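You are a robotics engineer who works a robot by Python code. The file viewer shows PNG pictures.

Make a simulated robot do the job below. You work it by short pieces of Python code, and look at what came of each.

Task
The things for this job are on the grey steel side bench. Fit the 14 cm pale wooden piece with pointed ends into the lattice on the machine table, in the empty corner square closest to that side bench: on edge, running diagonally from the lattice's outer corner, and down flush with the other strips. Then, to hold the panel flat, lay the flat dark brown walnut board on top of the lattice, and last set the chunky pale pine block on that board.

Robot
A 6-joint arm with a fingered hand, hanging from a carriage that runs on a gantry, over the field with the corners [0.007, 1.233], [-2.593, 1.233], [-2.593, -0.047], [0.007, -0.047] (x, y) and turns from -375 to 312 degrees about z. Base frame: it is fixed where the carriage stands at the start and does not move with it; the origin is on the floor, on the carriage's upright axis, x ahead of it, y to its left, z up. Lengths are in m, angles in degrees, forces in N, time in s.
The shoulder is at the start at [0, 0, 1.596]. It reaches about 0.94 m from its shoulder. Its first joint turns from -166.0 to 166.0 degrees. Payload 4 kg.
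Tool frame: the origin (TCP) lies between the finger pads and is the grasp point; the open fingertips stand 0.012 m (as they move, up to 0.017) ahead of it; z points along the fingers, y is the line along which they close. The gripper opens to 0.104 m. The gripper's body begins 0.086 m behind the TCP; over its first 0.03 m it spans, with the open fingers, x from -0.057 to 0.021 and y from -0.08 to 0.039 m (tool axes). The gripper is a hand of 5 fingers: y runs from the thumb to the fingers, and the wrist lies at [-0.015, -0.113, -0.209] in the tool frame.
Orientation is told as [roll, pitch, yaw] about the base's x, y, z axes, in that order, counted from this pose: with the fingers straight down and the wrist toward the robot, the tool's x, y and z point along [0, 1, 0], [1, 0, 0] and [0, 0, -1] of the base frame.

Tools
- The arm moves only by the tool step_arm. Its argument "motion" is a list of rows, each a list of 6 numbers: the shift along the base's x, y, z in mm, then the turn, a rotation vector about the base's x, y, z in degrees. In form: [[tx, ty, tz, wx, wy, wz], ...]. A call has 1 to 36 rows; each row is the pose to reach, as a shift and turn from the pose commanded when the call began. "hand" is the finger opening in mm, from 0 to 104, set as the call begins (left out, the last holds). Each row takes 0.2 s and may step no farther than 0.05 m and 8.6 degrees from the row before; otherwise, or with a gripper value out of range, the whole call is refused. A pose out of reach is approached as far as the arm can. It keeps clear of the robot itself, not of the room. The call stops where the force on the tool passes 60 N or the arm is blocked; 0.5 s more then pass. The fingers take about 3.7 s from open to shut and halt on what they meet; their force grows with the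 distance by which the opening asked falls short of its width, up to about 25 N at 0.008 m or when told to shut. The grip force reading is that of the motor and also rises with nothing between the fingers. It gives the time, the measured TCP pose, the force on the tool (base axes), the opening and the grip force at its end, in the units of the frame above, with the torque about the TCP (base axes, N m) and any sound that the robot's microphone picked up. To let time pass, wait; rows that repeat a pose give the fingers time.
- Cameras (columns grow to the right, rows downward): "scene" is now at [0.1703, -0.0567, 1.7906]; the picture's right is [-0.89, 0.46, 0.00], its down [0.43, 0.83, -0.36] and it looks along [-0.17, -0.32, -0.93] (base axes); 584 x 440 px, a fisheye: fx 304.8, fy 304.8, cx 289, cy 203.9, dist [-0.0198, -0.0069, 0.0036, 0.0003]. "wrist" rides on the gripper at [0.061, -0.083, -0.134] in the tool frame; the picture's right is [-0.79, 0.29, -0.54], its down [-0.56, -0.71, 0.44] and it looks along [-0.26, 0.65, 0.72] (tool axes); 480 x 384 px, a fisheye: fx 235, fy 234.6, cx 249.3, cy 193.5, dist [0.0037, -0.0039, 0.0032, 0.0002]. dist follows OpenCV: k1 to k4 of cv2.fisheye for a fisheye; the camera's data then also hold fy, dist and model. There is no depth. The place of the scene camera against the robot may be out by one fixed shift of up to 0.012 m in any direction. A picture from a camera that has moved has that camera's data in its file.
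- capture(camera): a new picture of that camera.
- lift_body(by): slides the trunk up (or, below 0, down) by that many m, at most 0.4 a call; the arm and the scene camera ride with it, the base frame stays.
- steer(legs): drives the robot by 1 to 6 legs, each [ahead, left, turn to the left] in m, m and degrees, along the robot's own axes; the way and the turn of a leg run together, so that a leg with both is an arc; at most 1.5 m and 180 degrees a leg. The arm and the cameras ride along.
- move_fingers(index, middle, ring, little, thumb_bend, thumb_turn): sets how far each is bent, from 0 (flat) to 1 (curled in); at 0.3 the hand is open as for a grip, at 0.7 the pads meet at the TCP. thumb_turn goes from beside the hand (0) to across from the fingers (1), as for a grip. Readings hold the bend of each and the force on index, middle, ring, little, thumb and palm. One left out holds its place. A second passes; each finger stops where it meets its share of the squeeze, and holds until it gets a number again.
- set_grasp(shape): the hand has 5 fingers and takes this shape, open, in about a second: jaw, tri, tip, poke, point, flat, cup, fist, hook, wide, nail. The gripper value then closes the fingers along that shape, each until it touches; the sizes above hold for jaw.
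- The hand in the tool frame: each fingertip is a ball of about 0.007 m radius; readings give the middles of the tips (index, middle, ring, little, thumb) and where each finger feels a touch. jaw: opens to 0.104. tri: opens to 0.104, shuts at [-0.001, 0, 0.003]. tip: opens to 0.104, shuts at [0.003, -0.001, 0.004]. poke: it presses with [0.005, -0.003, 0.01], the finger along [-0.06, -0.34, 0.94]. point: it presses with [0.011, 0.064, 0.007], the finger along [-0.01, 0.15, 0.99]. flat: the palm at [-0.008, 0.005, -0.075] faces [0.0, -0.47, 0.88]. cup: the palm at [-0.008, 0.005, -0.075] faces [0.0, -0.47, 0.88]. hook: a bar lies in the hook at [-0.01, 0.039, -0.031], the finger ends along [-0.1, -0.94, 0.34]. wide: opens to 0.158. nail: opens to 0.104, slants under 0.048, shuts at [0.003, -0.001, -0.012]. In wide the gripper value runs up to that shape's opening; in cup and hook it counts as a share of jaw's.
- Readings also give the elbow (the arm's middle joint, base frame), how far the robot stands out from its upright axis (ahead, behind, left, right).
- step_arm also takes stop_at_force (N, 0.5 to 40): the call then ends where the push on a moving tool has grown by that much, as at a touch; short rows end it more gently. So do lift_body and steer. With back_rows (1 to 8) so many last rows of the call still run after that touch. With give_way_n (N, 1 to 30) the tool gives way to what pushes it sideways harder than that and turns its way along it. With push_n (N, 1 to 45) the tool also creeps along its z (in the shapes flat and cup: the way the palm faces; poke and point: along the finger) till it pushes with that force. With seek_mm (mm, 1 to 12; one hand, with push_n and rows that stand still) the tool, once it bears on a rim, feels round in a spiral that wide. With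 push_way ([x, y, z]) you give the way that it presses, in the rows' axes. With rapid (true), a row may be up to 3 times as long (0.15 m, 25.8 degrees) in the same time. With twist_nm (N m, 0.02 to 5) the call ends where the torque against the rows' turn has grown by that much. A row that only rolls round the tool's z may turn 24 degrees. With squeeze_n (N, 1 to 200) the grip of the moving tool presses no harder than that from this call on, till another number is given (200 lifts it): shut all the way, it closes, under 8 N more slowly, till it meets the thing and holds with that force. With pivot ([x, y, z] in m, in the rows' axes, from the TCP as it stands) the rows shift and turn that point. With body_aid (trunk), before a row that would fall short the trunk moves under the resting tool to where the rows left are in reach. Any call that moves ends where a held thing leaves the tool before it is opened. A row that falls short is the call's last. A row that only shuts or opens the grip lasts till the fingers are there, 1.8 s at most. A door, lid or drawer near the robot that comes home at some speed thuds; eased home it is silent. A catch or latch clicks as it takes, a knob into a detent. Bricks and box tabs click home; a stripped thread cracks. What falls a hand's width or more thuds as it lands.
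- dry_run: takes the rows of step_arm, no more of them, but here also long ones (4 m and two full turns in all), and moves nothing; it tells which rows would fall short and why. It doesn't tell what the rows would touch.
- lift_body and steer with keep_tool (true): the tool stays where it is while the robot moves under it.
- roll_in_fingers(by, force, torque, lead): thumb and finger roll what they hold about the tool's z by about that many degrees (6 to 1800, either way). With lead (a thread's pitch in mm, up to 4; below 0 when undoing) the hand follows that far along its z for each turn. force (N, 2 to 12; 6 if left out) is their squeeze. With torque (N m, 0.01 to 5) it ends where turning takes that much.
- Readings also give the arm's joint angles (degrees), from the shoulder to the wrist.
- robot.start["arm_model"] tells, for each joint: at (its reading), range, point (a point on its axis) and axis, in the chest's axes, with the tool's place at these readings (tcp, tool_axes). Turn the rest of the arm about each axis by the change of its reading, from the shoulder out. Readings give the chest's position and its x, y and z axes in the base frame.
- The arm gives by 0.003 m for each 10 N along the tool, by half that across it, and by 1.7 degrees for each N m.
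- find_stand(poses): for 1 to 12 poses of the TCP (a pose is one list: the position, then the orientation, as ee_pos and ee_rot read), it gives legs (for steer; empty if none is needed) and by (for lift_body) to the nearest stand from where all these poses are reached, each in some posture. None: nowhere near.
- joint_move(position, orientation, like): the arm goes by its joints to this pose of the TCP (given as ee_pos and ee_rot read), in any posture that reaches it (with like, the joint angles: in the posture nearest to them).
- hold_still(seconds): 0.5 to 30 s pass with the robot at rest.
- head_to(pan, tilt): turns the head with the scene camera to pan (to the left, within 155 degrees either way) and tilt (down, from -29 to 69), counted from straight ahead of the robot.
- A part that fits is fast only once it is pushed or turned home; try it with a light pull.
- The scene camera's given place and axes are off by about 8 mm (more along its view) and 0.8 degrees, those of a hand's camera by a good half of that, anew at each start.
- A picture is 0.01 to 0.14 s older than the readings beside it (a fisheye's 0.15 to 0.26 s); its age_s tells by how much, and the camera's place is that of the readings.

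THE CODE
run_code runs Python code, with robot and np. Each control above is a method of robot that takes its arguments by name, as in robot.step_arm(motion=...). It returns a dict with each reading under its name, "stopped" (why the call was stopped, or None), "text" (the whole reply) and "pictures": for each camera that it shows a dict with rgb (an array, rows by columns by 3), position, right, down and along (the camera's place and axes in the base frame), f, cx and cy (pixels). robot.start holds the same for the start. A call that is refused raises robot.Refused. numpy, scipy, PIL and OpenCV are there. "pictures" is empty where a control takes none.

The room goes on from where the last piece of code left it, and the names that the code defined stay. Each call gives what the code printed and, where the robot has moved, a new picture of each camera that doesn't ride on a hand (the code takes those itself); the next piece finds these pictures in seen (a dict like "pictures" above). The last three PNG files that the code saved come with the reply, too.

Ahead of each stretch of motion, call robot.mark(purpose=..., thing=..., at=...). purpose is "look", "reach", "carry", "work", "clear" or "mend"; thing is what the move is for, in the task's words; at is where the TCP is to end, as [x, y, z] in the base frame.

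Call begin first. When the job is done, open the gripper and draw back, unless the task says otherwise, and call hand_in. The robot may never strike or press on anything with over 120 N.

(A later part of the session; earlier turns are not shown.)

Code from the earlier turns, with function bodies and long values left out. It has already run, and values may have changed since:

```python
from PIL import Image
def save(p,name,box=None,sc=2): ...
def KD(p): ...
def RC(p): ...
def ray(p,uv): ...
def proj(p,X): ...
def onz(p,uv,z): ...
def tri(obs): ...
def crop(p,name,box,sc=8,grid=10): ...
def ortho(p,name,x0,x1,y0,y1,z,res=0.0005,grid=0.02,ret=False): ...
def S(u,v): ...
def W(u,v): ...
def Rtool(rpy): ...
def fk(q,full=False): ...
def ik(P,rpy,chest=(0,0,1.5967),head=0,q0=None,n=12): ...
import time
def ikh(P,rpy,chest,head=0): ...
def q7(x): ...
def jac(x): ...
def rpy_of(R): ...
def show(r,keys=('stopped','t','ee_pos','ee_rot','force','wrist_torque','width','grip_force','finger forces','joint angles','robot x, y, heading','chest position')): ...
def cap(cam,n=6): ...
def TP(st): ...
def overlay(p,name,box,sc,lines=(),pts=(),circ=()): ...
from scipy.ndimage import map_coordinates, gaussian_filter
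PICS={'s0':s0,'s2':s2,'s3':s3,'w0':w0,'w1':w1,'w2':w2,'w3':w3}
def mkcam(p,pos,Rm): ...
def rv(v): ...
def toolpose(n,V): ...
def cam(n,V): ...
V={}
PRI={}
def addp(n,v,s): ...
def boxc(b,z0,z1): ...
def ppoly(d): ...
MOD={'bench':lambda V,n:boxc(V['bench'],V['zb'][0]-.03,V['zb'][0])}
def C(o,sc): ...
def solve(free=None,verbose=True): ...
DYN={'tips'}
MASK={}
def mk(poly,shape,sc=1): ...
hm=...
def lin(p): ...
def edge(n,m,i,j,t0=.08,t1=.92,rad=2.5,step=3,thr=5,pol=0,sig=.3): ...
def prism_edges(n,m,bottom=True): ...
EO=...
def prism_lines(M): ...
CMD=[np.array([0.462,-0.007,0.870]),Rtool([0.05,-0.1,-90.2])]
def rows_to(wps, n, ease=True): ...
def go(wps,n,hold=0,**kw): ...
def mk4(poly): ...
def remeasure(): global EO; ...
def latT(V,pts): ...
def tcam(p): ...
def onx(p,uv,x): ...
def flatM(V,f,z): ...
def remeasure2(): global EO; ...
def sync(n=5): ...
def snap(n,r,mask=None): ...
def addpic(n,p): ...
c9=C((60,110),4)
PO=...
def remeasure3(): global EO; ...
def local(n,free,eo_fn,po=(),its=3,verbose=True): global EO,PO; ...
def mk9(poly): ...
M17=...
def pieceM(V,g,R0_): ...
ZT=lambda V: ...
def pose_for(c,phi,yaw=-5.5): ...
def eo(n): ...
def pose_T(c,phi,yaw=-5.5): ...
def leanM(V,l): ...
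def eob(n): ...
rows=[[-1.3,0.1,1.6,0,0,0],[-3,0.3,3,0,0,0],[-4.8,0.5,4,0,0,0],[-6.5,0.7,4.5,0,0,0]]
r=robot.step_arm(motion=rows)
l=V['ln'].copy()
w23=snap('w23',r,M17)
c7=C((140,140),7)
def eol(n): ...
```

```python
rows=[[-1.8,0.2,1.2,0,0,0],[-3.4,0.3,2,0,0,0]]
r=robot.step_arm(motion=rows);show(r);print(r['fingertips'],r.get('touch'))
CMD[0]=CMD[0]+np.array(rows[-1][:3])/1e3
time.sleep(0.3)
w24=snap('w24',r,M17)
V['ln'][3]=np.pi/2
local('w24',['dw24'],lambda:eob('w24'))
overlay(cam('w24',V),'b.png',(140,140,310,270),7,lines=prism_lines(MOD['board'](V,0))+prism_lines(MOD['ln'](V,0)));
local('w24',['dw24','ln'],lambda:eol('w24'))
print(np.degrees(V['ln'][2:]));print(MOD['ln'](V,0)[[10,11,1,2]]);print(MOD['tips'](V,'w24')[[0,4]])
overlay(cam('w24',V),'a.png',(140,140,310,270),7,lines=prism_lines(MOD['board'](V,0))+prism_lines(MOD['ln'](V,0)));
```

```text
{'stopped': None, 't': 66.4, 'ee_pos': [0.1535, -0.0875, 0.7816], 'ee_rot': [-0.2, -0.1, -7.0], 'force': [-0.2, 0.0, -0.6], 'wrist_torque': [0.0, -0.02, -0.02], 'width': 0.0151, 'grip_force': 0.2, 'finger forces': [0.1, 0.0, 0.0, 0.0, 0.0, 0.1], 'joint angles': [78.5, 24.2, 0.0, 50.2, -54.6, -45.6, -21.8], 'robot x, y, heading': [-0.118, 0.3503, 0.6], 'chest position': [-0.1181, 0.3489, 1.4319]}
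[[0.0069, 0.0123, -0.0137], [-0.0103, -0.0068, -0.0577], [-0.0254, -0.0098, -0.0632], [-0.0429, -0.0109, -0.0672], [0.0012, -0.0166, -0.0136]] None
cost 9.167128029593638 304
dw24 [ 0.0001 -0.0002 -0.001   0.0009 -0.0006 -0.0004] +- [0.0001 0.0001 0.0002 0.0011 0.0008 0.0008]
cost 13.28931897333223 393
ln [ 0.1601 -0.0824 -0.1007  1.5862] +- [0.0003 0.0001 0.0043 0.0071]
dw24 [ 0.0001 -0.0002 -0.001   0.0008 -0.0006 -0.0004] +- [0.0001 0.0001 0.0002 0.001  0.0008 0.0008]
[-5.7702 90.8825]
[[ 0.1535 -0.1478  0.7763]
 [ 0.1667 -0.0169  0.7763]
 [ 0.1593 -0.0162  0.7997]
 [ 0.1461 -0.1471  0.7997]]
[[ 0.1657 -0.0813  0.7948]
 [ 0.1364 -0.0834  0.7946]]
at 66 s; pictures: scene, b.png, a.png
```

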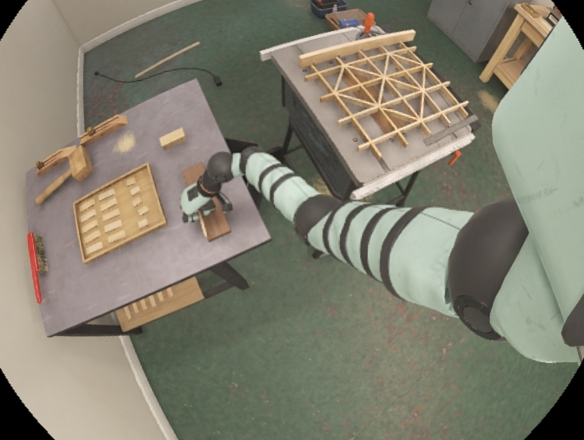

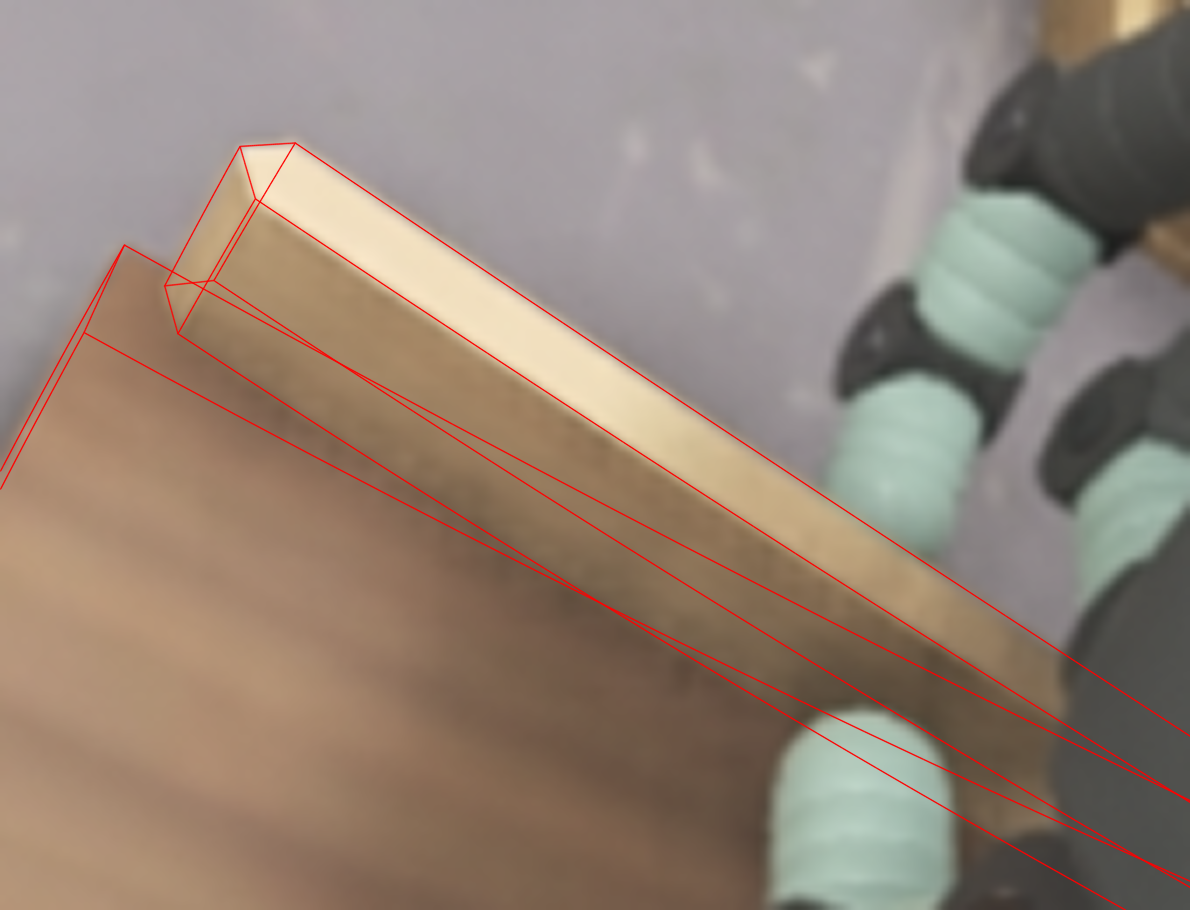

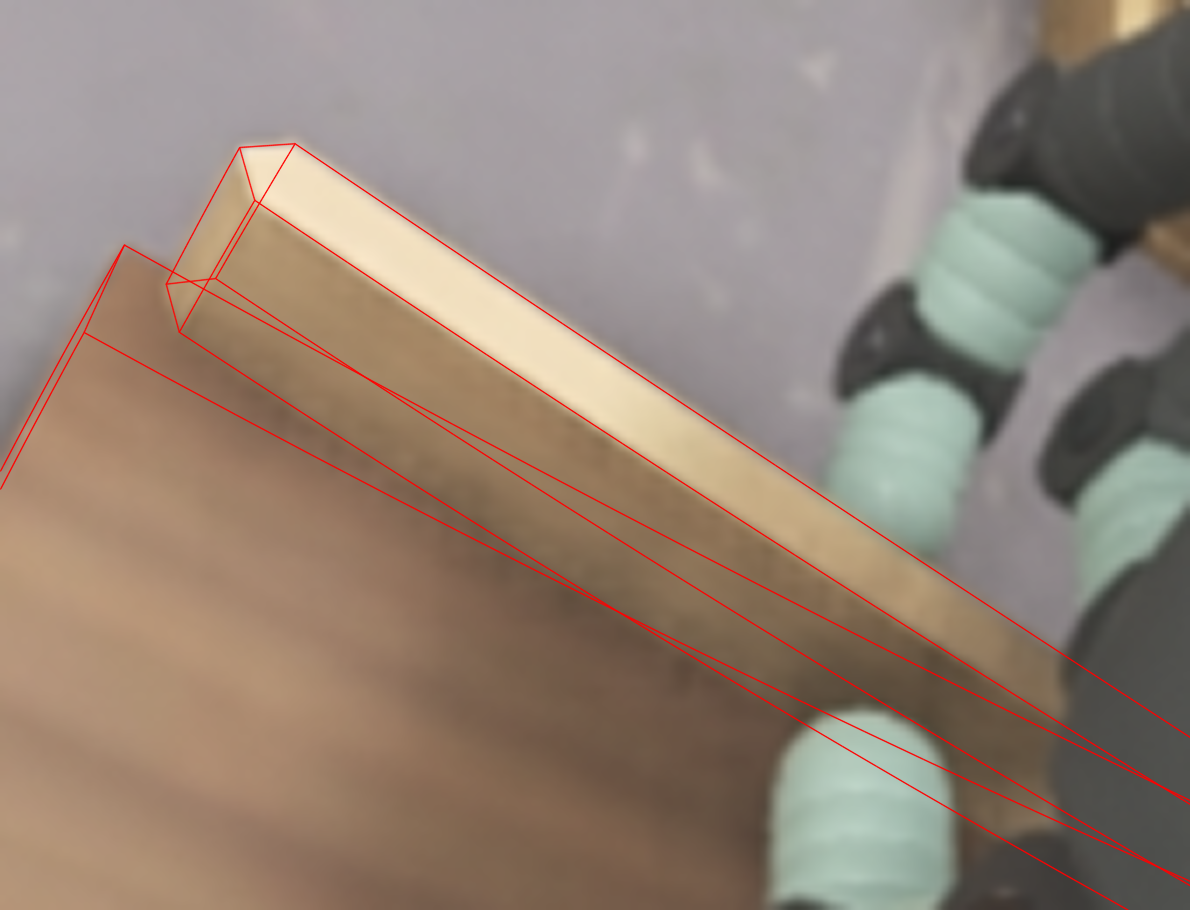

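```python
robot.mark(purpose='mend',thing='pale wooden piece with pointed ends',at=[0.157,-0.082,0.828])
rows=[[3.5,-0.3,1,0,0,0],[4,-0.3,10,0,0,0],[4,0,23,0,0,0],[4,3,37,0,0,0.3],[4,5,47,0,0,0.5]]
r=robot.step_arm(motion=rows);show(r)
CMD[0]=CMD[0]+np.array(rows[-1][:3])/1e3;CMD[1]=rv(np.radians(rows[-1][3:]))@CMD[1]
w25=snap('w25',r,M17)
overlay(cam('w25',V),'a.png',(60,110,400,380),3,lines=prism_lines(MOD['board'](V,0))+prism_lines(MOD['ln'](V,0)));
for c in [(-0.33,0.30),(-0.38,0.25),(-0.42,0.25),(-0.38,0.30)]:
    print(c,[ikh((0.156,-0.082,z),(0,0,-6),c+(cz,)) for cz in (1.432,1.40) for z in (0.793,)],'|',[ikh((x,-0.09,z),(0,0,yw),c+(1.56,)) for x,z,yw in [(0.156,0.97,-6),(-0.15,0.96,-28),(-0.44,0.95,-49),(-0.44,0.875,-49)]])
```

```text
{'stopped': None, 't': 67.9, 'ee_pos': [0.1561, -0.0823, 0.8284], 'ee_rot': [-0.4, 0.2, -6.5], 'force': [0.1, -0.3, -0.2], 'wrist_torque': [0.01, 0.0, -0.02], 'width': 0.0151, 'grip_force': 0.1, 'finger forces': [0.1, 0.0, 0.0, 0.0, 0.0, 0.0], 'joint angles': [78.6, 22.8, 0.0, 62.0, -65.1, -51.4, -8.4], 'robot x, y, heading': [-0.118, 0.3502, 0.6], 'chest position': [-0.1181, 0.3487, 1.4319]}
(-0.33, 0.3) [[[50, 38, 30, -31, -35, -19]], [[51, 34, 43, -36, -43, -13]]] | [[[52, 34, 46, -38, -45, -10]], [[90, 5, 88, -66, -55, 6]], [[134, 11, 79, -84, -53, -1]], [[133, 11, 63, -65, -49, -24]]]
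(-0.38, 0.25) [[[42, 38, 30, -25, -34, -15]], [[43, 33, 44, -29, -42, -10]]] | [[[43, 34, 47, -31, -45, -8]], [[79, -2, 96, -57, -56, 6]], [], [[133, -1, 77, -68, -50, -21]]]
(-0.42, 0.25) [[], [[39, 44, 23, -23, -33, -14]]] | [[[40, 43, 30, -25, -38, -12]], [[71, 0, 95, -48, -56, 5]], [[128, -3, 96, -83, -54, 5]], [[126, -4, 82, -62, -49, -19]]]
(-0.38, 0.3) [[], [[46, 47, 17, -27, -31, -19]]] | [[[47, 45, 25, -29, -37, -16]], [[81, 6, 88, -57, -55, 5]], [[128, 6, 85, -81, -53, 2]], [[126, 6, 70, -61, -48, -21]]]
at 68 s; pictures: scene, a.png
```

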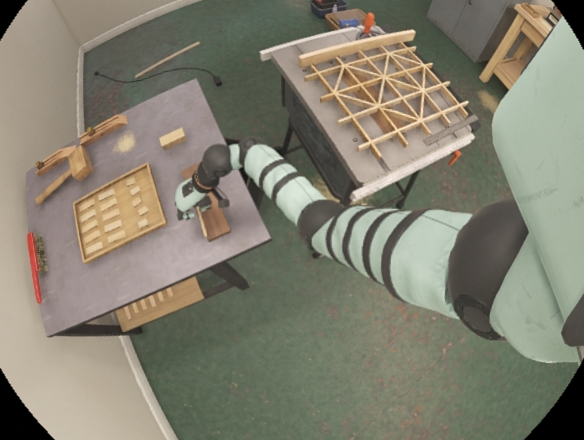

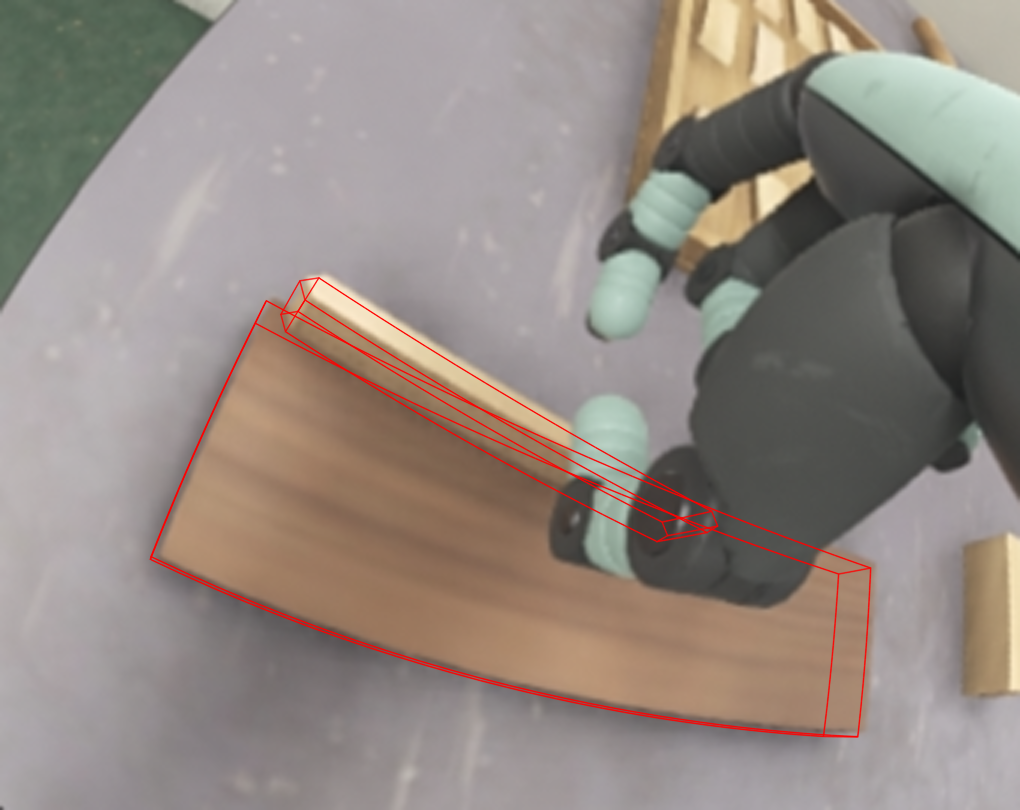

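```python
robot.mark(purpose='reach',thing='pale wooden piece with pointed ends',at=[0.156,-0.081,0.792])
r=robot.steer(legs=[[-0.235,-0.075,0]],keep_tool=True);show(r)
r=robot.set_grasp(shape='tri');show(r);print(r['fingertips'])
w26=snap('w26',r,hm);s26=cap('scene')
overlay(cam('w26',V),'a.png',(60,110,400,380),3,lines=prism_lines(MOD['board'](V,0))+prism_lines(MOD['ln'](V,0)));
```

```text
{'stopped': None, 't': 73.3, 'ee_pos': [0.1584, -0.0791, 0.828], 'ee_rot': [-0.4, 0.2, -6.4], 'force': [-0.2, 0.5, 0.3], 'wrist_torque': [0.01, 0.03, -0.01], 'width': 0.0151, 'grip_force': 0.1, 'finger forces': [0.1, 0.1, 0.0, 0.0, 0.0, 0.0], 'joint angles': [46.6, 31.8, 0.0, 47.5, -32.0, -44.4, -10.1], 'robot x, y, heading': [-0.3517, 0.2747, 0.8], 'chest position': [-0.3527, 0.2722, 1.4321]}
{'stopped': None, 't': 74.2, 'ee_pos': [0.158, -0.0791, 0.8278], 'ee_rot': [-0.4, 0.2, -6.4], 'force': [-0.4, 0.3, -0.3], 'wrist_torque': [-0.07, -0.05, 0.0], 'width': 0.0904, 'grip_force': 0.0, 'finger forces': [0.0, 0.1, 0.1, 0.0, 0.0, 0.0], 'joint angles': [46.7, 31.8, 0.0, 47.5, -32.1, -44.5, -10.1], 'robot x, y, heading': [-0.3517, 0.2747, 0.8], 'chest position': [-0.3528, 0.2721, 1.4321]}
[[0.0111, 0.0571, 0.0032], [-0.01, 0.0501, 0.004], [-0.0258, -0.0083, -0.0551], [-0.0419, -0.0097, -0.062], [0.0006, -0.0557, 0.0023]]
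at 74 s; pictures: scene, a.png
```

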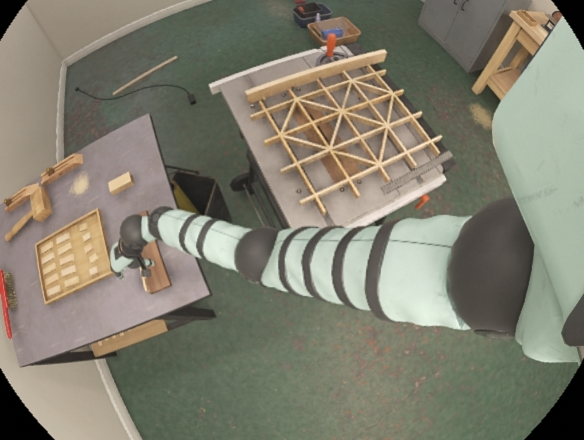

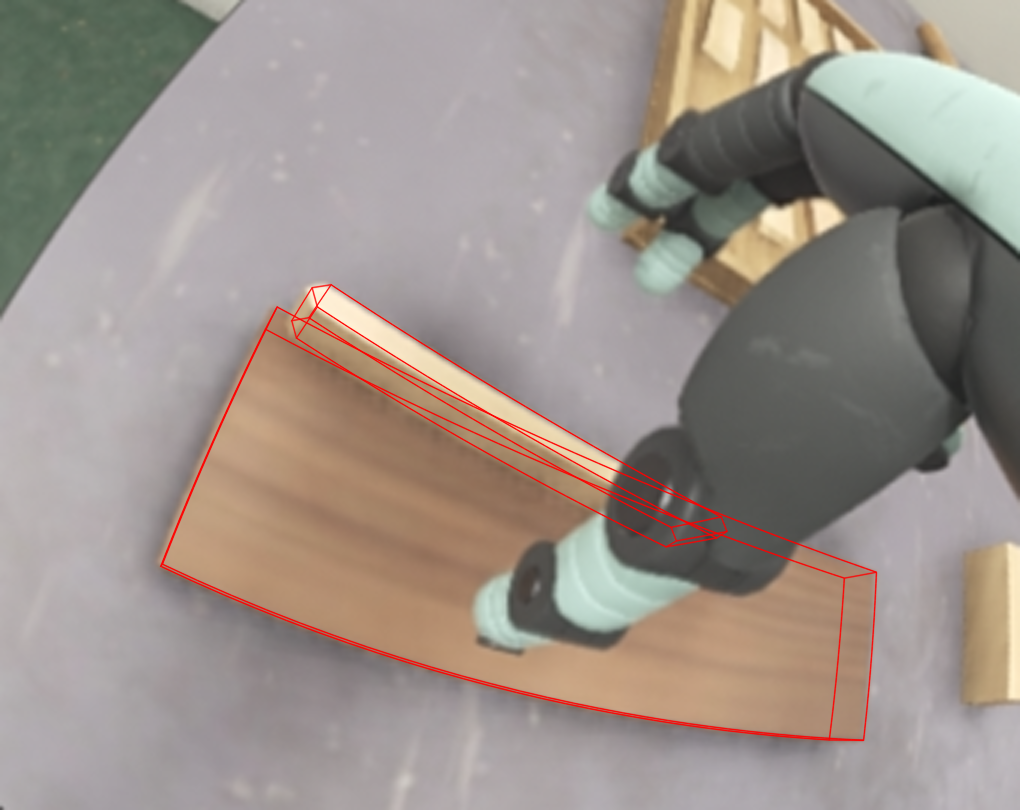

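```python
mw_old=V['mw'].copy()
PRI['mw']=(np.array([0.002,-0.0005,0.0069,0,0,0]),np.array([.002,.0003,.0003,.007,.007,.007]))
remeasure3()
for n in('w18','w19','w22','w24'): EO+=eob(n)
for n in('w13','w15'): EO+=prism_edges(n,'board',False)+prism_edges(n,'bench',False)
used=set([e[0] for e in EO]+[p_[0] for p_ in PO])
FREE=['mw','ms','zb','bench','board','tray','block','piece','pdim','lat','flat']+['d'+n for n in used]
t0=time.time();solve(free=FREE);print(time.time()-t0)
MASK['w26']=mk9(np.array([(1020,100),(890,40),(810,45),(660,110),(575,200),(630,300),(680,310),(720,280),(665,410),(610,450),(590,510),(520,540),(460,600),(475,665),(620,660),(780,610),(970,480),(1095,660)])*4/3)
V['ln'][3]=np.pi/2;PRI['ln']=(V['ln'].copy(),np.array([.01,.01,.1,.0001]))
local('w26',['dw26','ln'],lambda:eol('w26'))
P,R=toolpose('w26',V);print(P,rpy_of(R));M=MOD['ln'](V,0);print(M.mean(0),np.degrees(V['ln'][2]),ZT(V))
```

```text
cost 384.11013949007645 5580
mw [ 0.0022 -0.0001  0.007  -0.001  -0.0006  0.003 ] +- [0.0004 0.0002 0.0003 0.0007 0.0007 0.001 ]
ms [-0.0041 -0.0045  0.0001 -0.0016 -0.0018 -0.0179] +- [0.002  0.0021 0.0015 0.0021 0.0019 0.0016]
zb [0.7596] +- [0.0004]
bench [ 0.4429 -0.3065  0.9057  0.7367  0.0034] +- [0.0006 0.0005 0.001  0.0009 0.0012]
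board [ 0.1266 -0.1372  0.0746  0.2599  0.0003  0.0177] +- [0.0003 0.0004 0.0001 0.0004 0.0013 0.0002]
tray [ 0.4399 -0.2358  0.3318  0.2335 -0.004   0.0187] +- [0.0004 0.0005 0.0005 0.0005 0.0018 0.0004]
block [ 0.1571 -0.4072  0.0908  0.0409 -0.0012  0.0297] +- [0.0005 0.0005 0.0004 0.0003 0.0056 0.0003]
piece [ 0.4557 -0.0069  0.0003] +- [0.0005 0.0004 0.0027]
pdim [0.1389 0.0071 0.0236] +- [0.0004 0.0001 0.0002]
lat [-0.3885 -0.0397  0.8823  0.0065  0.106   0.1058] +- [0.0029 0.0016 0.0045 0.0037 0.0007 0.0006]
flat [ 0.1999 -0.0716  1.6151] +- [0.0003 0.0004 0.0034]
11.91169261932373
cost 13.922878330111331 361
ln [ 0.1583 -0.082  -0.0997  1.5708] +- [0.0002 0.0002 0.0043 0.0001]
dw26 [ 0.0001 -0.001  -0.0004 -0.0001 -0.001  -0.0011] +- [0.0001 0.0001 0.0003 0.0008 0.0008 0.0008]
[ 0.1575 -0.079   0.8274] [-0.3604  0.157  -6.375 ]
[ 0.1548 -0.0816  0.7891] -5.71212254233576 0.7773128129515668
at 74 s; pictures: none, as the robot has not moved
```

```python
CMD[0],CMD[1]=P,R
r=go([([0.1548,-0.0806,0.812],[0,0,-3.5]),([0.1548,-0.0806,0.7922],[0,0,-3])],12,hand=24);print(r['fingertips'],r.get('touch'))
w27=snap('w27',r,MASK['w4'])
local('w27',['dw27','ln'],lambda:eol('w27'))
P,R=toolpose('w27',V);print(P,rpy_of(R));M=MOD['ln'](V,0);print((M.mean(0)-P)@R,np.degrees(V['ln'][2]))
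overlay(cam('w27',V),'a.png',(100,130,340,310),5,lines=prism_lines(MOD['board'](V,0))+prism_lines(MOD['ln'](V,0)),circ=[(t,.007) for t in MOD['tips'](V,'w27')]);
```

```text
{'stopped': None, 't': 77.2, 'ee_pos': [0.1552, -0.0808, 0.7931], 'ee_rot': [0.0, 0.0, -2.8], 'force': [0.4, 0.6, -0.3], 'wrist_torque': [0.0, 0.0, 0.02], 'width': 0.0253, 'grip_force': 0.1, 'finger forces': [0.1, 0.1, 0.0, 0.0, 0.0, 0.0], 'joint angles': [47.5, 37.9, 0.0, 29.0, -30.4, -34.5, -19.2], 'robot x, y, heading': [-0.3517, 0.2747, 0.8], 'chest position': [-0.3528, 0.2721, 1.4321]}
[[0.0081, 0.019, 0.0044], [-0.0105, 0.0188, 0.0035], [-0.0262, -0.0072, -0.0553], [-0.0419, -0.0097, -0.062], [-0.0005, -0.0206, 0.0026]] None
cost 14.204981067185814 385
ln [ 0.1586 -0.0819 -0.1016  1.5708] +- [0.0002 0.0001 0.0045 0.0001]
dw27 [0.0008 0.0015 0.0007 0.0001 0.0002 0.0003] +- [0.0001 0.0001 0.0002 0.001  0.0008 0.0008]
[ 0.1548 -0.0813  0.7929] [ 0.0234 -0.0012 -2.9572]
[-0.0002  0.0003  0.0038] -5.8221462071140415
at 77 s; pictures: scene, a.png
```

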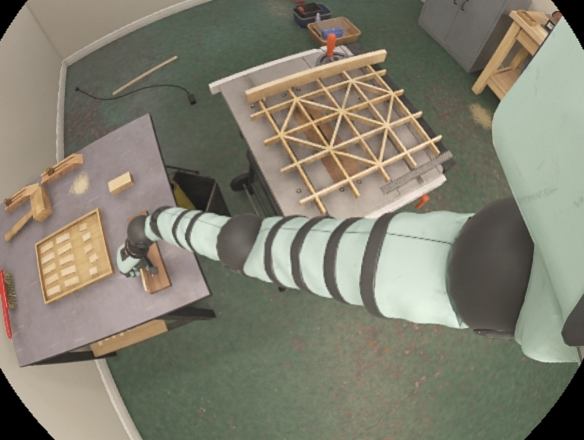

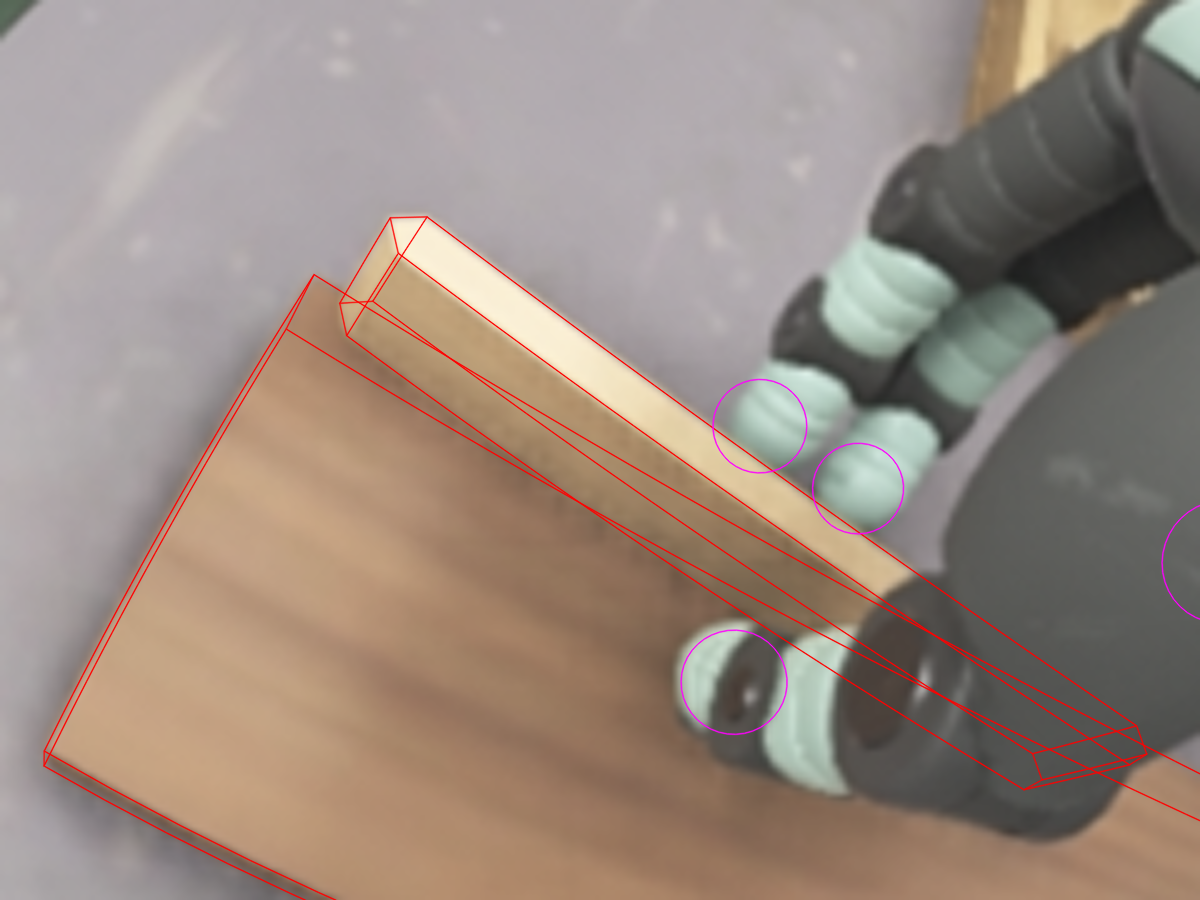

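```python
addpic('s26',s26)
def ridge(n,m,i,j,t0=.25,t1=.75):
    c=cam(n,V);M=MOD[m](V,n);A,B=M[i],M[j];im=lin(PICS[n]);g=im[...,0]*.5+im[...,1]*.5
    ts=np.linspace(t0,t1,6)[:,None];uv=proj(c,A+(B-A)*ts);t=uv[-1]-uv[0];t/=np.linalg.norm(t);nr=np.array([-t[1],t[0]]);o=np.arange(-2.5,2.51,.1);out=[]
    pp=uv[:,None,None,:]+o[None,:,None,None]*nr+np.array([-1,0,1.])[None,None,:,None]*t
    pr=map_coordinates(g,[pp[...,1],pp[...,0]],order=3).mean(2)
    for u,p_ in zip(uv,pr):
        k=np.argmax(p_)
        if 2<k<len(o)-3: out.append(RC(c).T@ray(c,u+nr*o[k]))
    return [(n,m,i,j,np.array(out),.6)] if len(out)>2 else []
SEG=[(i*4+j,i*4+j+1) for i in range(5) for j in range(3)]+[(i*4+j,i*4+j+4) for i in range(4) for j in range(4)]
local('s26',['lat','ds26','ds8'],lambda:sum([ridge(n,'nodes',i,j) for n in('s2','s3','s8','s26') for i,j in SEG],[]),its=2)
print(latT(V,[[-V['lat'][4]/2,-V['lat'][5]/2,0]]))
ortho(cam('s26',V),'a.png',-0.9,-0.28,-0.5,0.1,V['lat'][2],res=0.0006,grid=0.05);
```

```text
cost 8.98355034055242 760
lat [-0.3886 -0.0382  0.8844  0.0086  0.1059  0.1061] +- [0.0011 0.0007 0.0016 0.0011 0.0003 0.0003]
ds8 [-0.      0.     -0.     -0.0001  0.0003  0.0001] +- [0.0006 0.0006 0.0007 0.0008 0.0007 0.0009]
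ds26 [-0.     -0.     -0.0001 -0.0002 -0.0001  0.0001] +- [0.0006 0.0006 0.0006 0.0008 0.0009 0.001 ]
[[-0.4411 -0.0918  0.8844]]
at 77 s; pictures: a.png
```

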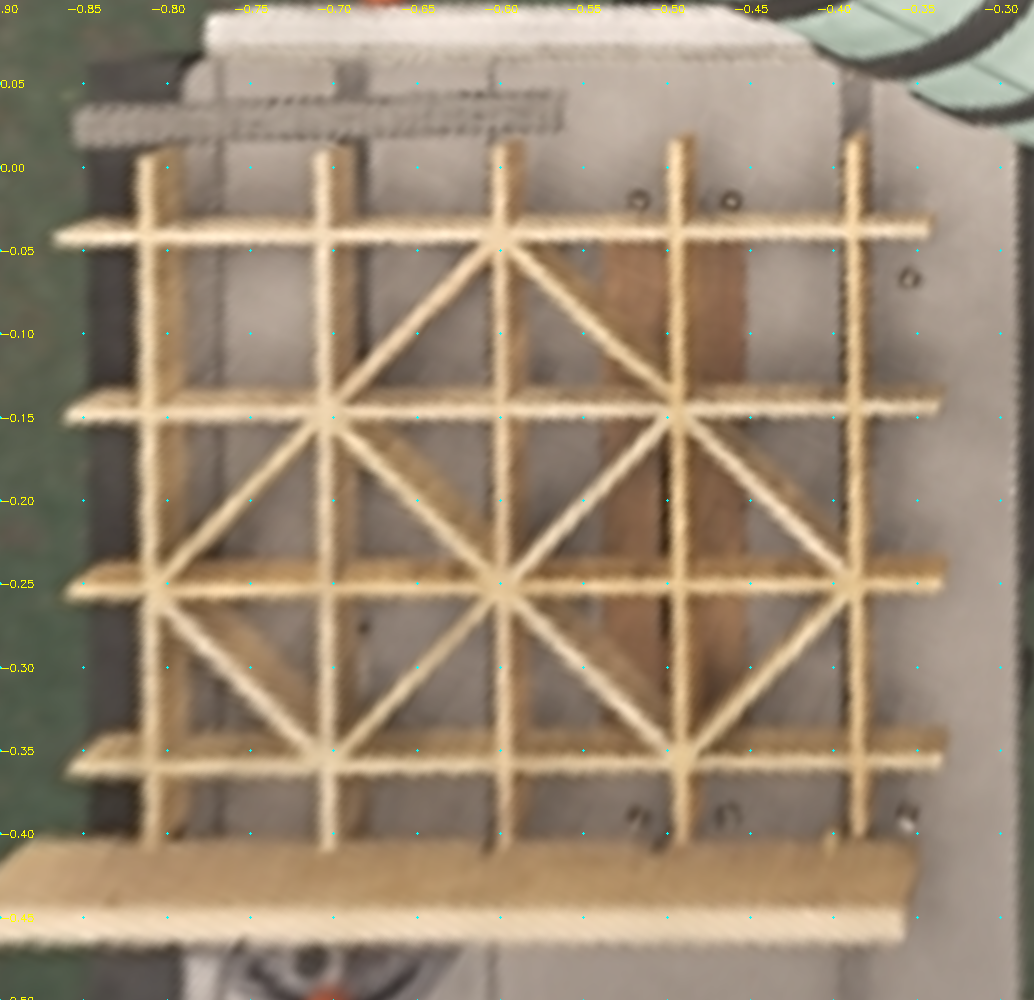

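```python
r=robot.step_arm(motion=[[0,0,0,0,0,0]],hand=0,squeeze_n=6);show(r);print(r['fingertips'],r.get('touch'))
w28=snap('w28',r,MASK['w8'])
overlay(cam('w27',V)|{'rgb':w28['rgb']},'a.png',(100,130,340,310),5,lines=prism_lines(MOD['ln'](V,0)));
```

```text
{'stopped': None, 't': 79.1, 'ee_pos': [0.1554, -0.0809, 0.7933], 'ee_rot': [0.0, 0.0, -2.8], 'force': [-0.5, 0.3, -1.1], 'wrist_torque': [0.01, 0.04, 0.02], 'width': 0.0033, 'grip_force': 6.0, 'finger forces': [3.3, 2.3, 0.1, 0.0, 5.4, 0.0], 'joint angles': [47.5, 37.9, 0.0, 29.1, -30.4, -34.5, -19.2], 'robot x, y, heading': [-0.3517, 0.2747, 0.8], 'chest position': [-0.3527, 0.2721, 1.4321]}
[[0.0052, 0.008, 0.0047], [-0.0099, 0.0073, 0.0038], [-0.0263, -0.0071, -0.0592], [-0.0416, -0.0109, -0.065], [-0.0001, -0.01, 0.0025]] [[0.0069, 0.0036, 0.0042], [-0.0087, 0.0018, 0.0032], None, None, [-0.0003, -0.0045, 0.0025]]
at 79 s; pictures: scene, a.png
```

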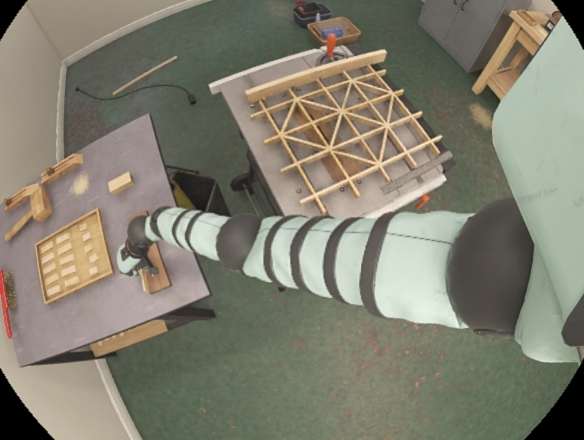

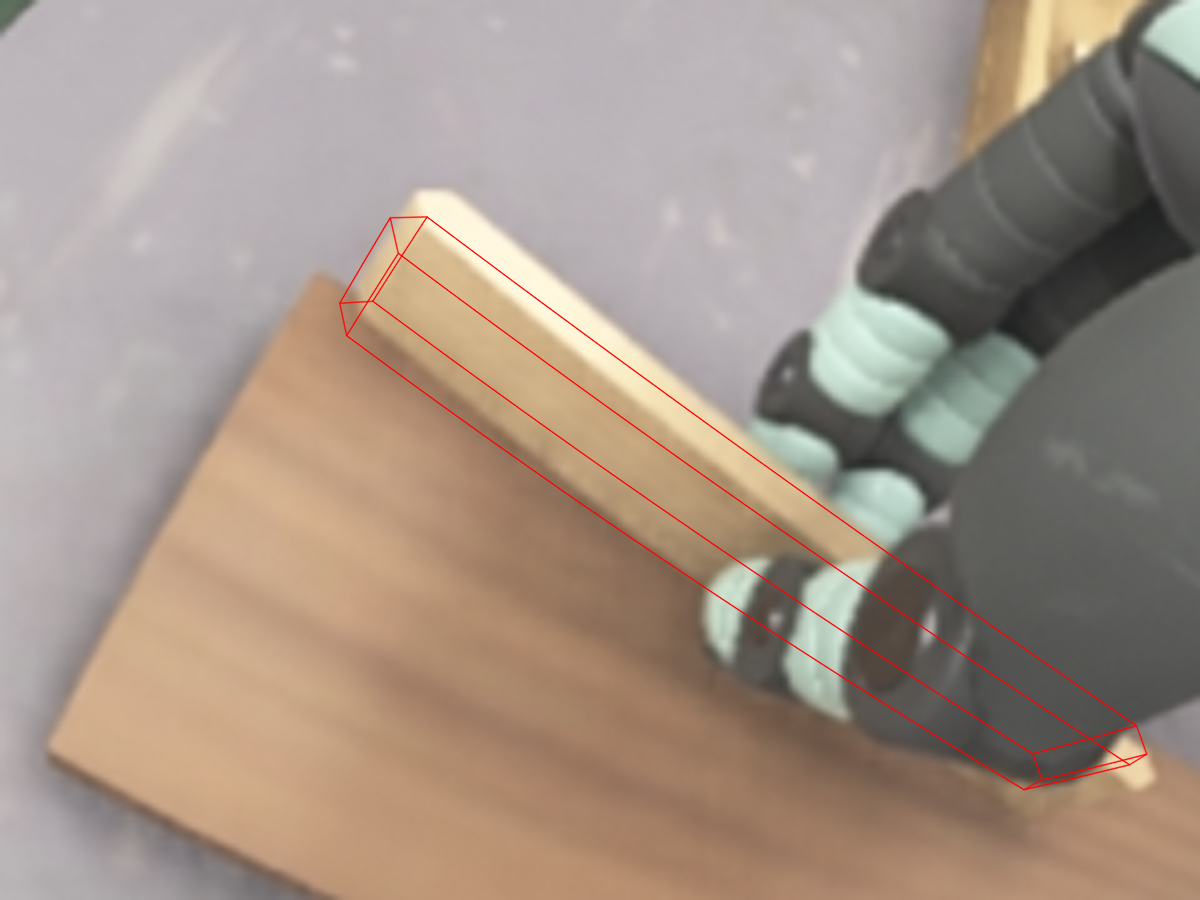

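```python
robot.mark(purpose='carry',thing='pale wooden piece with pointed ends',at=[-0.441,-0.092,0.876])
r=robot.lift_body(by=0.175);show(r);print(r['fingertips'],r.get('touch'))
w29=snap('w29',r,MASK['w8'])
ims=[overlay(cam('w27',V)|{'rgb':w['rgb']},None,(150,150,350,310),5,lines=prism_lines(MOD['ln'](V,0))) for w in (w28,w29)]
Image.fromarray(np.hstack(ims)).save('a.png')
```

```text
{'stopped': None, 't': 81.8, 'ee_pos': [0.1557, -0.082, 0.9662], 'ee_rot': [0.0, 0.0, -2.8], 'force': [-0.2, -0.4, -0.2], 'wrist_torque': [-0.02, 0.0, 0.0], 'width': 0.0034, 'grip_force': 6.1, 'finger forces': [3.4, 2.5, 0.1, 0.1, 5.7, 0.1], 'joint angles': [47.4, 38.0, 0.0, 29.0, -30.3, -34.5, -19.2], 'robot x, y, heading': [-0.3517, 0.2748, 0.8], 'chest position': [-0.3536, 0.2717, 1.6065]}
[[0.0052, 0.008, 0.0047], [-0.0099, 0.0073, 0.0038], [-0.0266, -0.0044, -0.0647], [-0.0429, -0.0071, -0.0697], [-0.0001, -0.01, 0.0025]] [[0.007, 0.0026, 0.0038], [-0.0101, 0.0026, 0.0027], None, None, [-0.0015, -0.0051, 0.0032]]
at 82 s; pictures: scene, a.png
```

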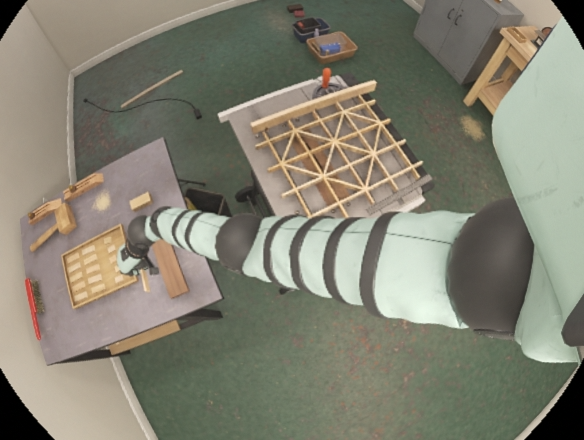

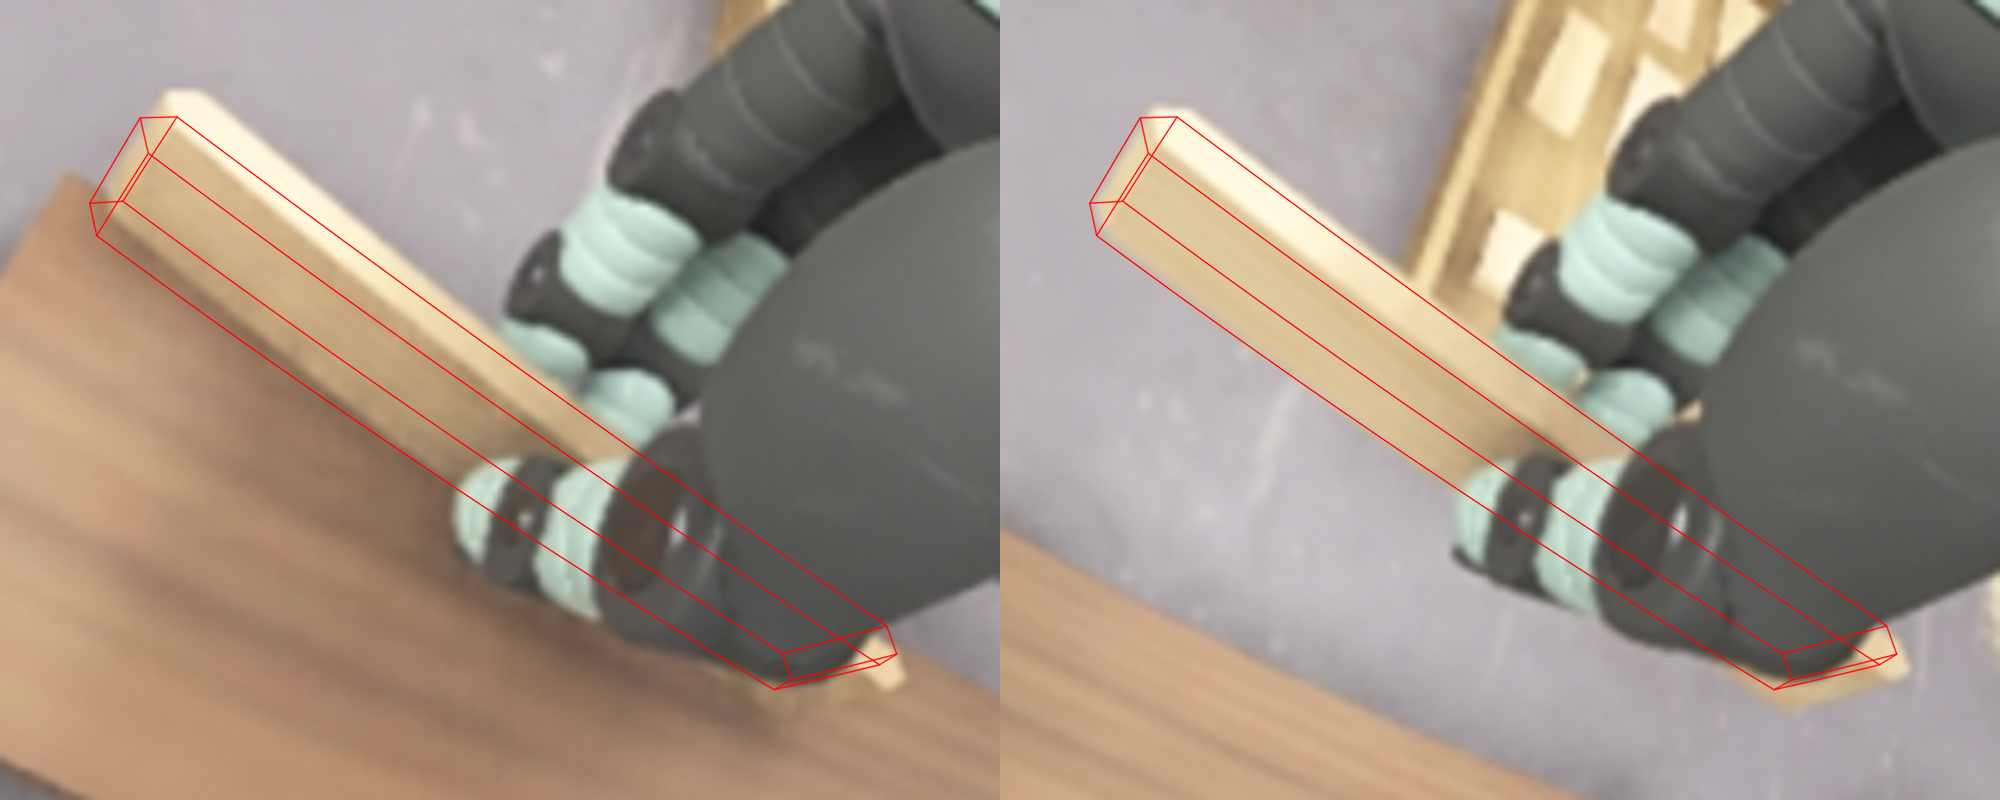

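```python
sync()
wp=[([-0.2,-0.10,0.955],[0,0,-28]),([-0.441,-0.092,0.935],[0,0,-39.6])]
rows=rows_to(wp,17)
d=robot.dry_run(motion=rows)['text'];print(d)
if d.startswith('every row'):
    r=go(wp,17);print(r['fingertips'],r.get('touch'))
    w30=snap('w30',r,MASK['w8']);s30=cap('scene',4)
    save(w30,'a.png',sc=3)
```

```text
every row is in reach
fingertips at the last pose, as now bent (base frame): [[-0.43, -0.093, 0.933], [-0.441, -0.105, 0.933], [-0.461, -0.111, 1.002], [-0.473, -0.121, 1.007], [-0.448, -0.086, 0.934]]
{'stopped': None, 't': 85.6, 'ee_pos': [-0.4417, -0.0913, 0.9354], 'ee_rot': [0.1, -0.1, -39.5], 'force': [0.0, -0.1, -0.4], 'wrist_torque': [0.01, 0.01, 0.03], 'width': 0.0031, 'grip_force': 5.8, 'finger forces': [3.5, 2.3, 0.0, 0.0, 5.6, 0.0], 'joint angles': [134.4, 9.6, 0.0, 67.1, -77.0, -51.9, -21.8], 'robot x, y, heading': [-0.3517, 0.2747, 0.8], 'chest position': [-0.3536, 0.2717, 1.6065]}
[[0.0061, 0.0068, 0.0038], [-0.0099, 0.0073, 0.0038], [-0.0266, -0.0044, -0.0647], [-0.0429, -0.0071, -0.0697], [-0.0001, -0.0105, 0.003]] [[0.0057, 0.0019, 0.004], [-0.0098, 0.0014, 0.0035], None, None, [-0.0017, -0.0048, 0.0027]]
at 86 s; pictures: scene, a.png
```

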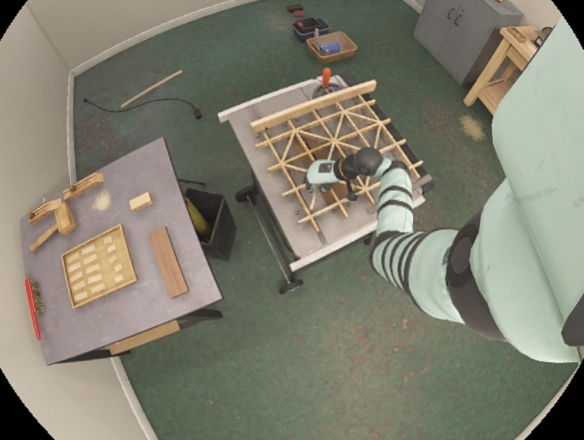

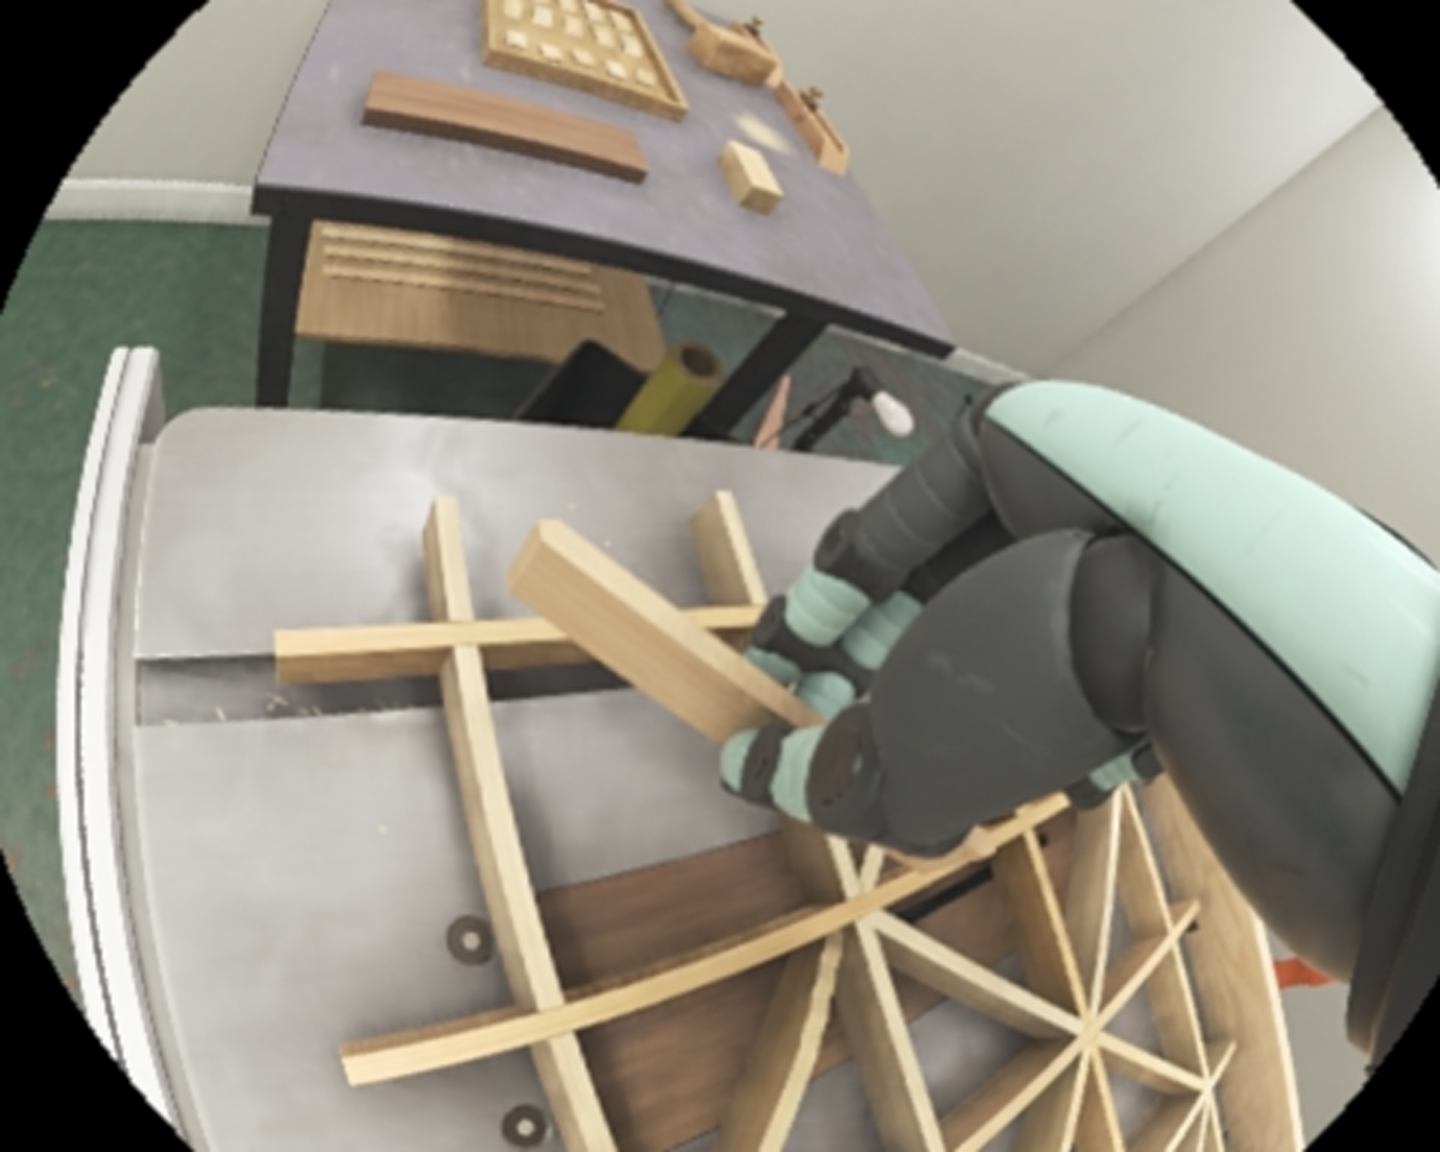

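```python
# lattice edge model: for each node (with horns), four corner points on top and four at the bottom
NI=[-0.43,0,1,2,3,4];NJ=[-0.43,0,1,2,3]
LB=np.array([[-i,-j,sx,sy,z] for i in NI for j in NJ for z in(0,-1) for sx,sy in[(1,1),(-1,1),(-1,-1),(1,-1)]],float)
def lid(i,j,c,bot=0): return ((i+1)*5+(j+1))*8+bot*4+c
MOD['L']=lambda V,n:latT(V,np.stack([LB[:,0]*V['lat'][4]+LB[:,2]*V['ldim'][0]/2,LB[:,1]*V['lat'][5]+LB[:,3]*V['ldim'][0]/2,LB[:,4]*V['ldim'][1]],1))
LE=[]
for i in range(0,3):
    for j in range(-1,2): LE+=[(lid(i,j,3),lid(i,j+1,0)),(lid(i,j,2),lid(i,j+1,1))]
for j in range(0,3):
    for i in range(-1,2): LE+=[(lid(i,j,1),lid(i+1,j,0)),(lid(i,j,2),lid(i+1,j,3))]
V['ldim']=np.array([0.0071,0.0236]);PRI['ldim']=(V['ldim'].copy(),np.array([.001,.001]))
RH=np.diag([1,-1,-1.])
def heldT(V,n): return pieceM(V,V['h'+n],RH)
def heldM(V,n): P,R=toolpose(n,V);return heldT(V,n)@R.T+P
MOD['held']=heldM;DYN.add('held')
addp('hw30',[0,-0.001,0.004,0.07,0,0.09],[.003,.002,.001,.1,.05,.1])
def lat_lines(): M=MOD['L'](V,0);return [(M[i],M[j]) for i,j in LE]
overlay(cam('w30',V),'a.png',(80,150,400,384),5,lines=lat_lines()+prism_lines(heldM(V,'w30')));
crop(w30,'b.png',(160,165,210,215),16);crop(w30,'c.png',(285,260,345,305),16)
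```

```text
at 86 s; pictures: a.png, b.png, c.png
```

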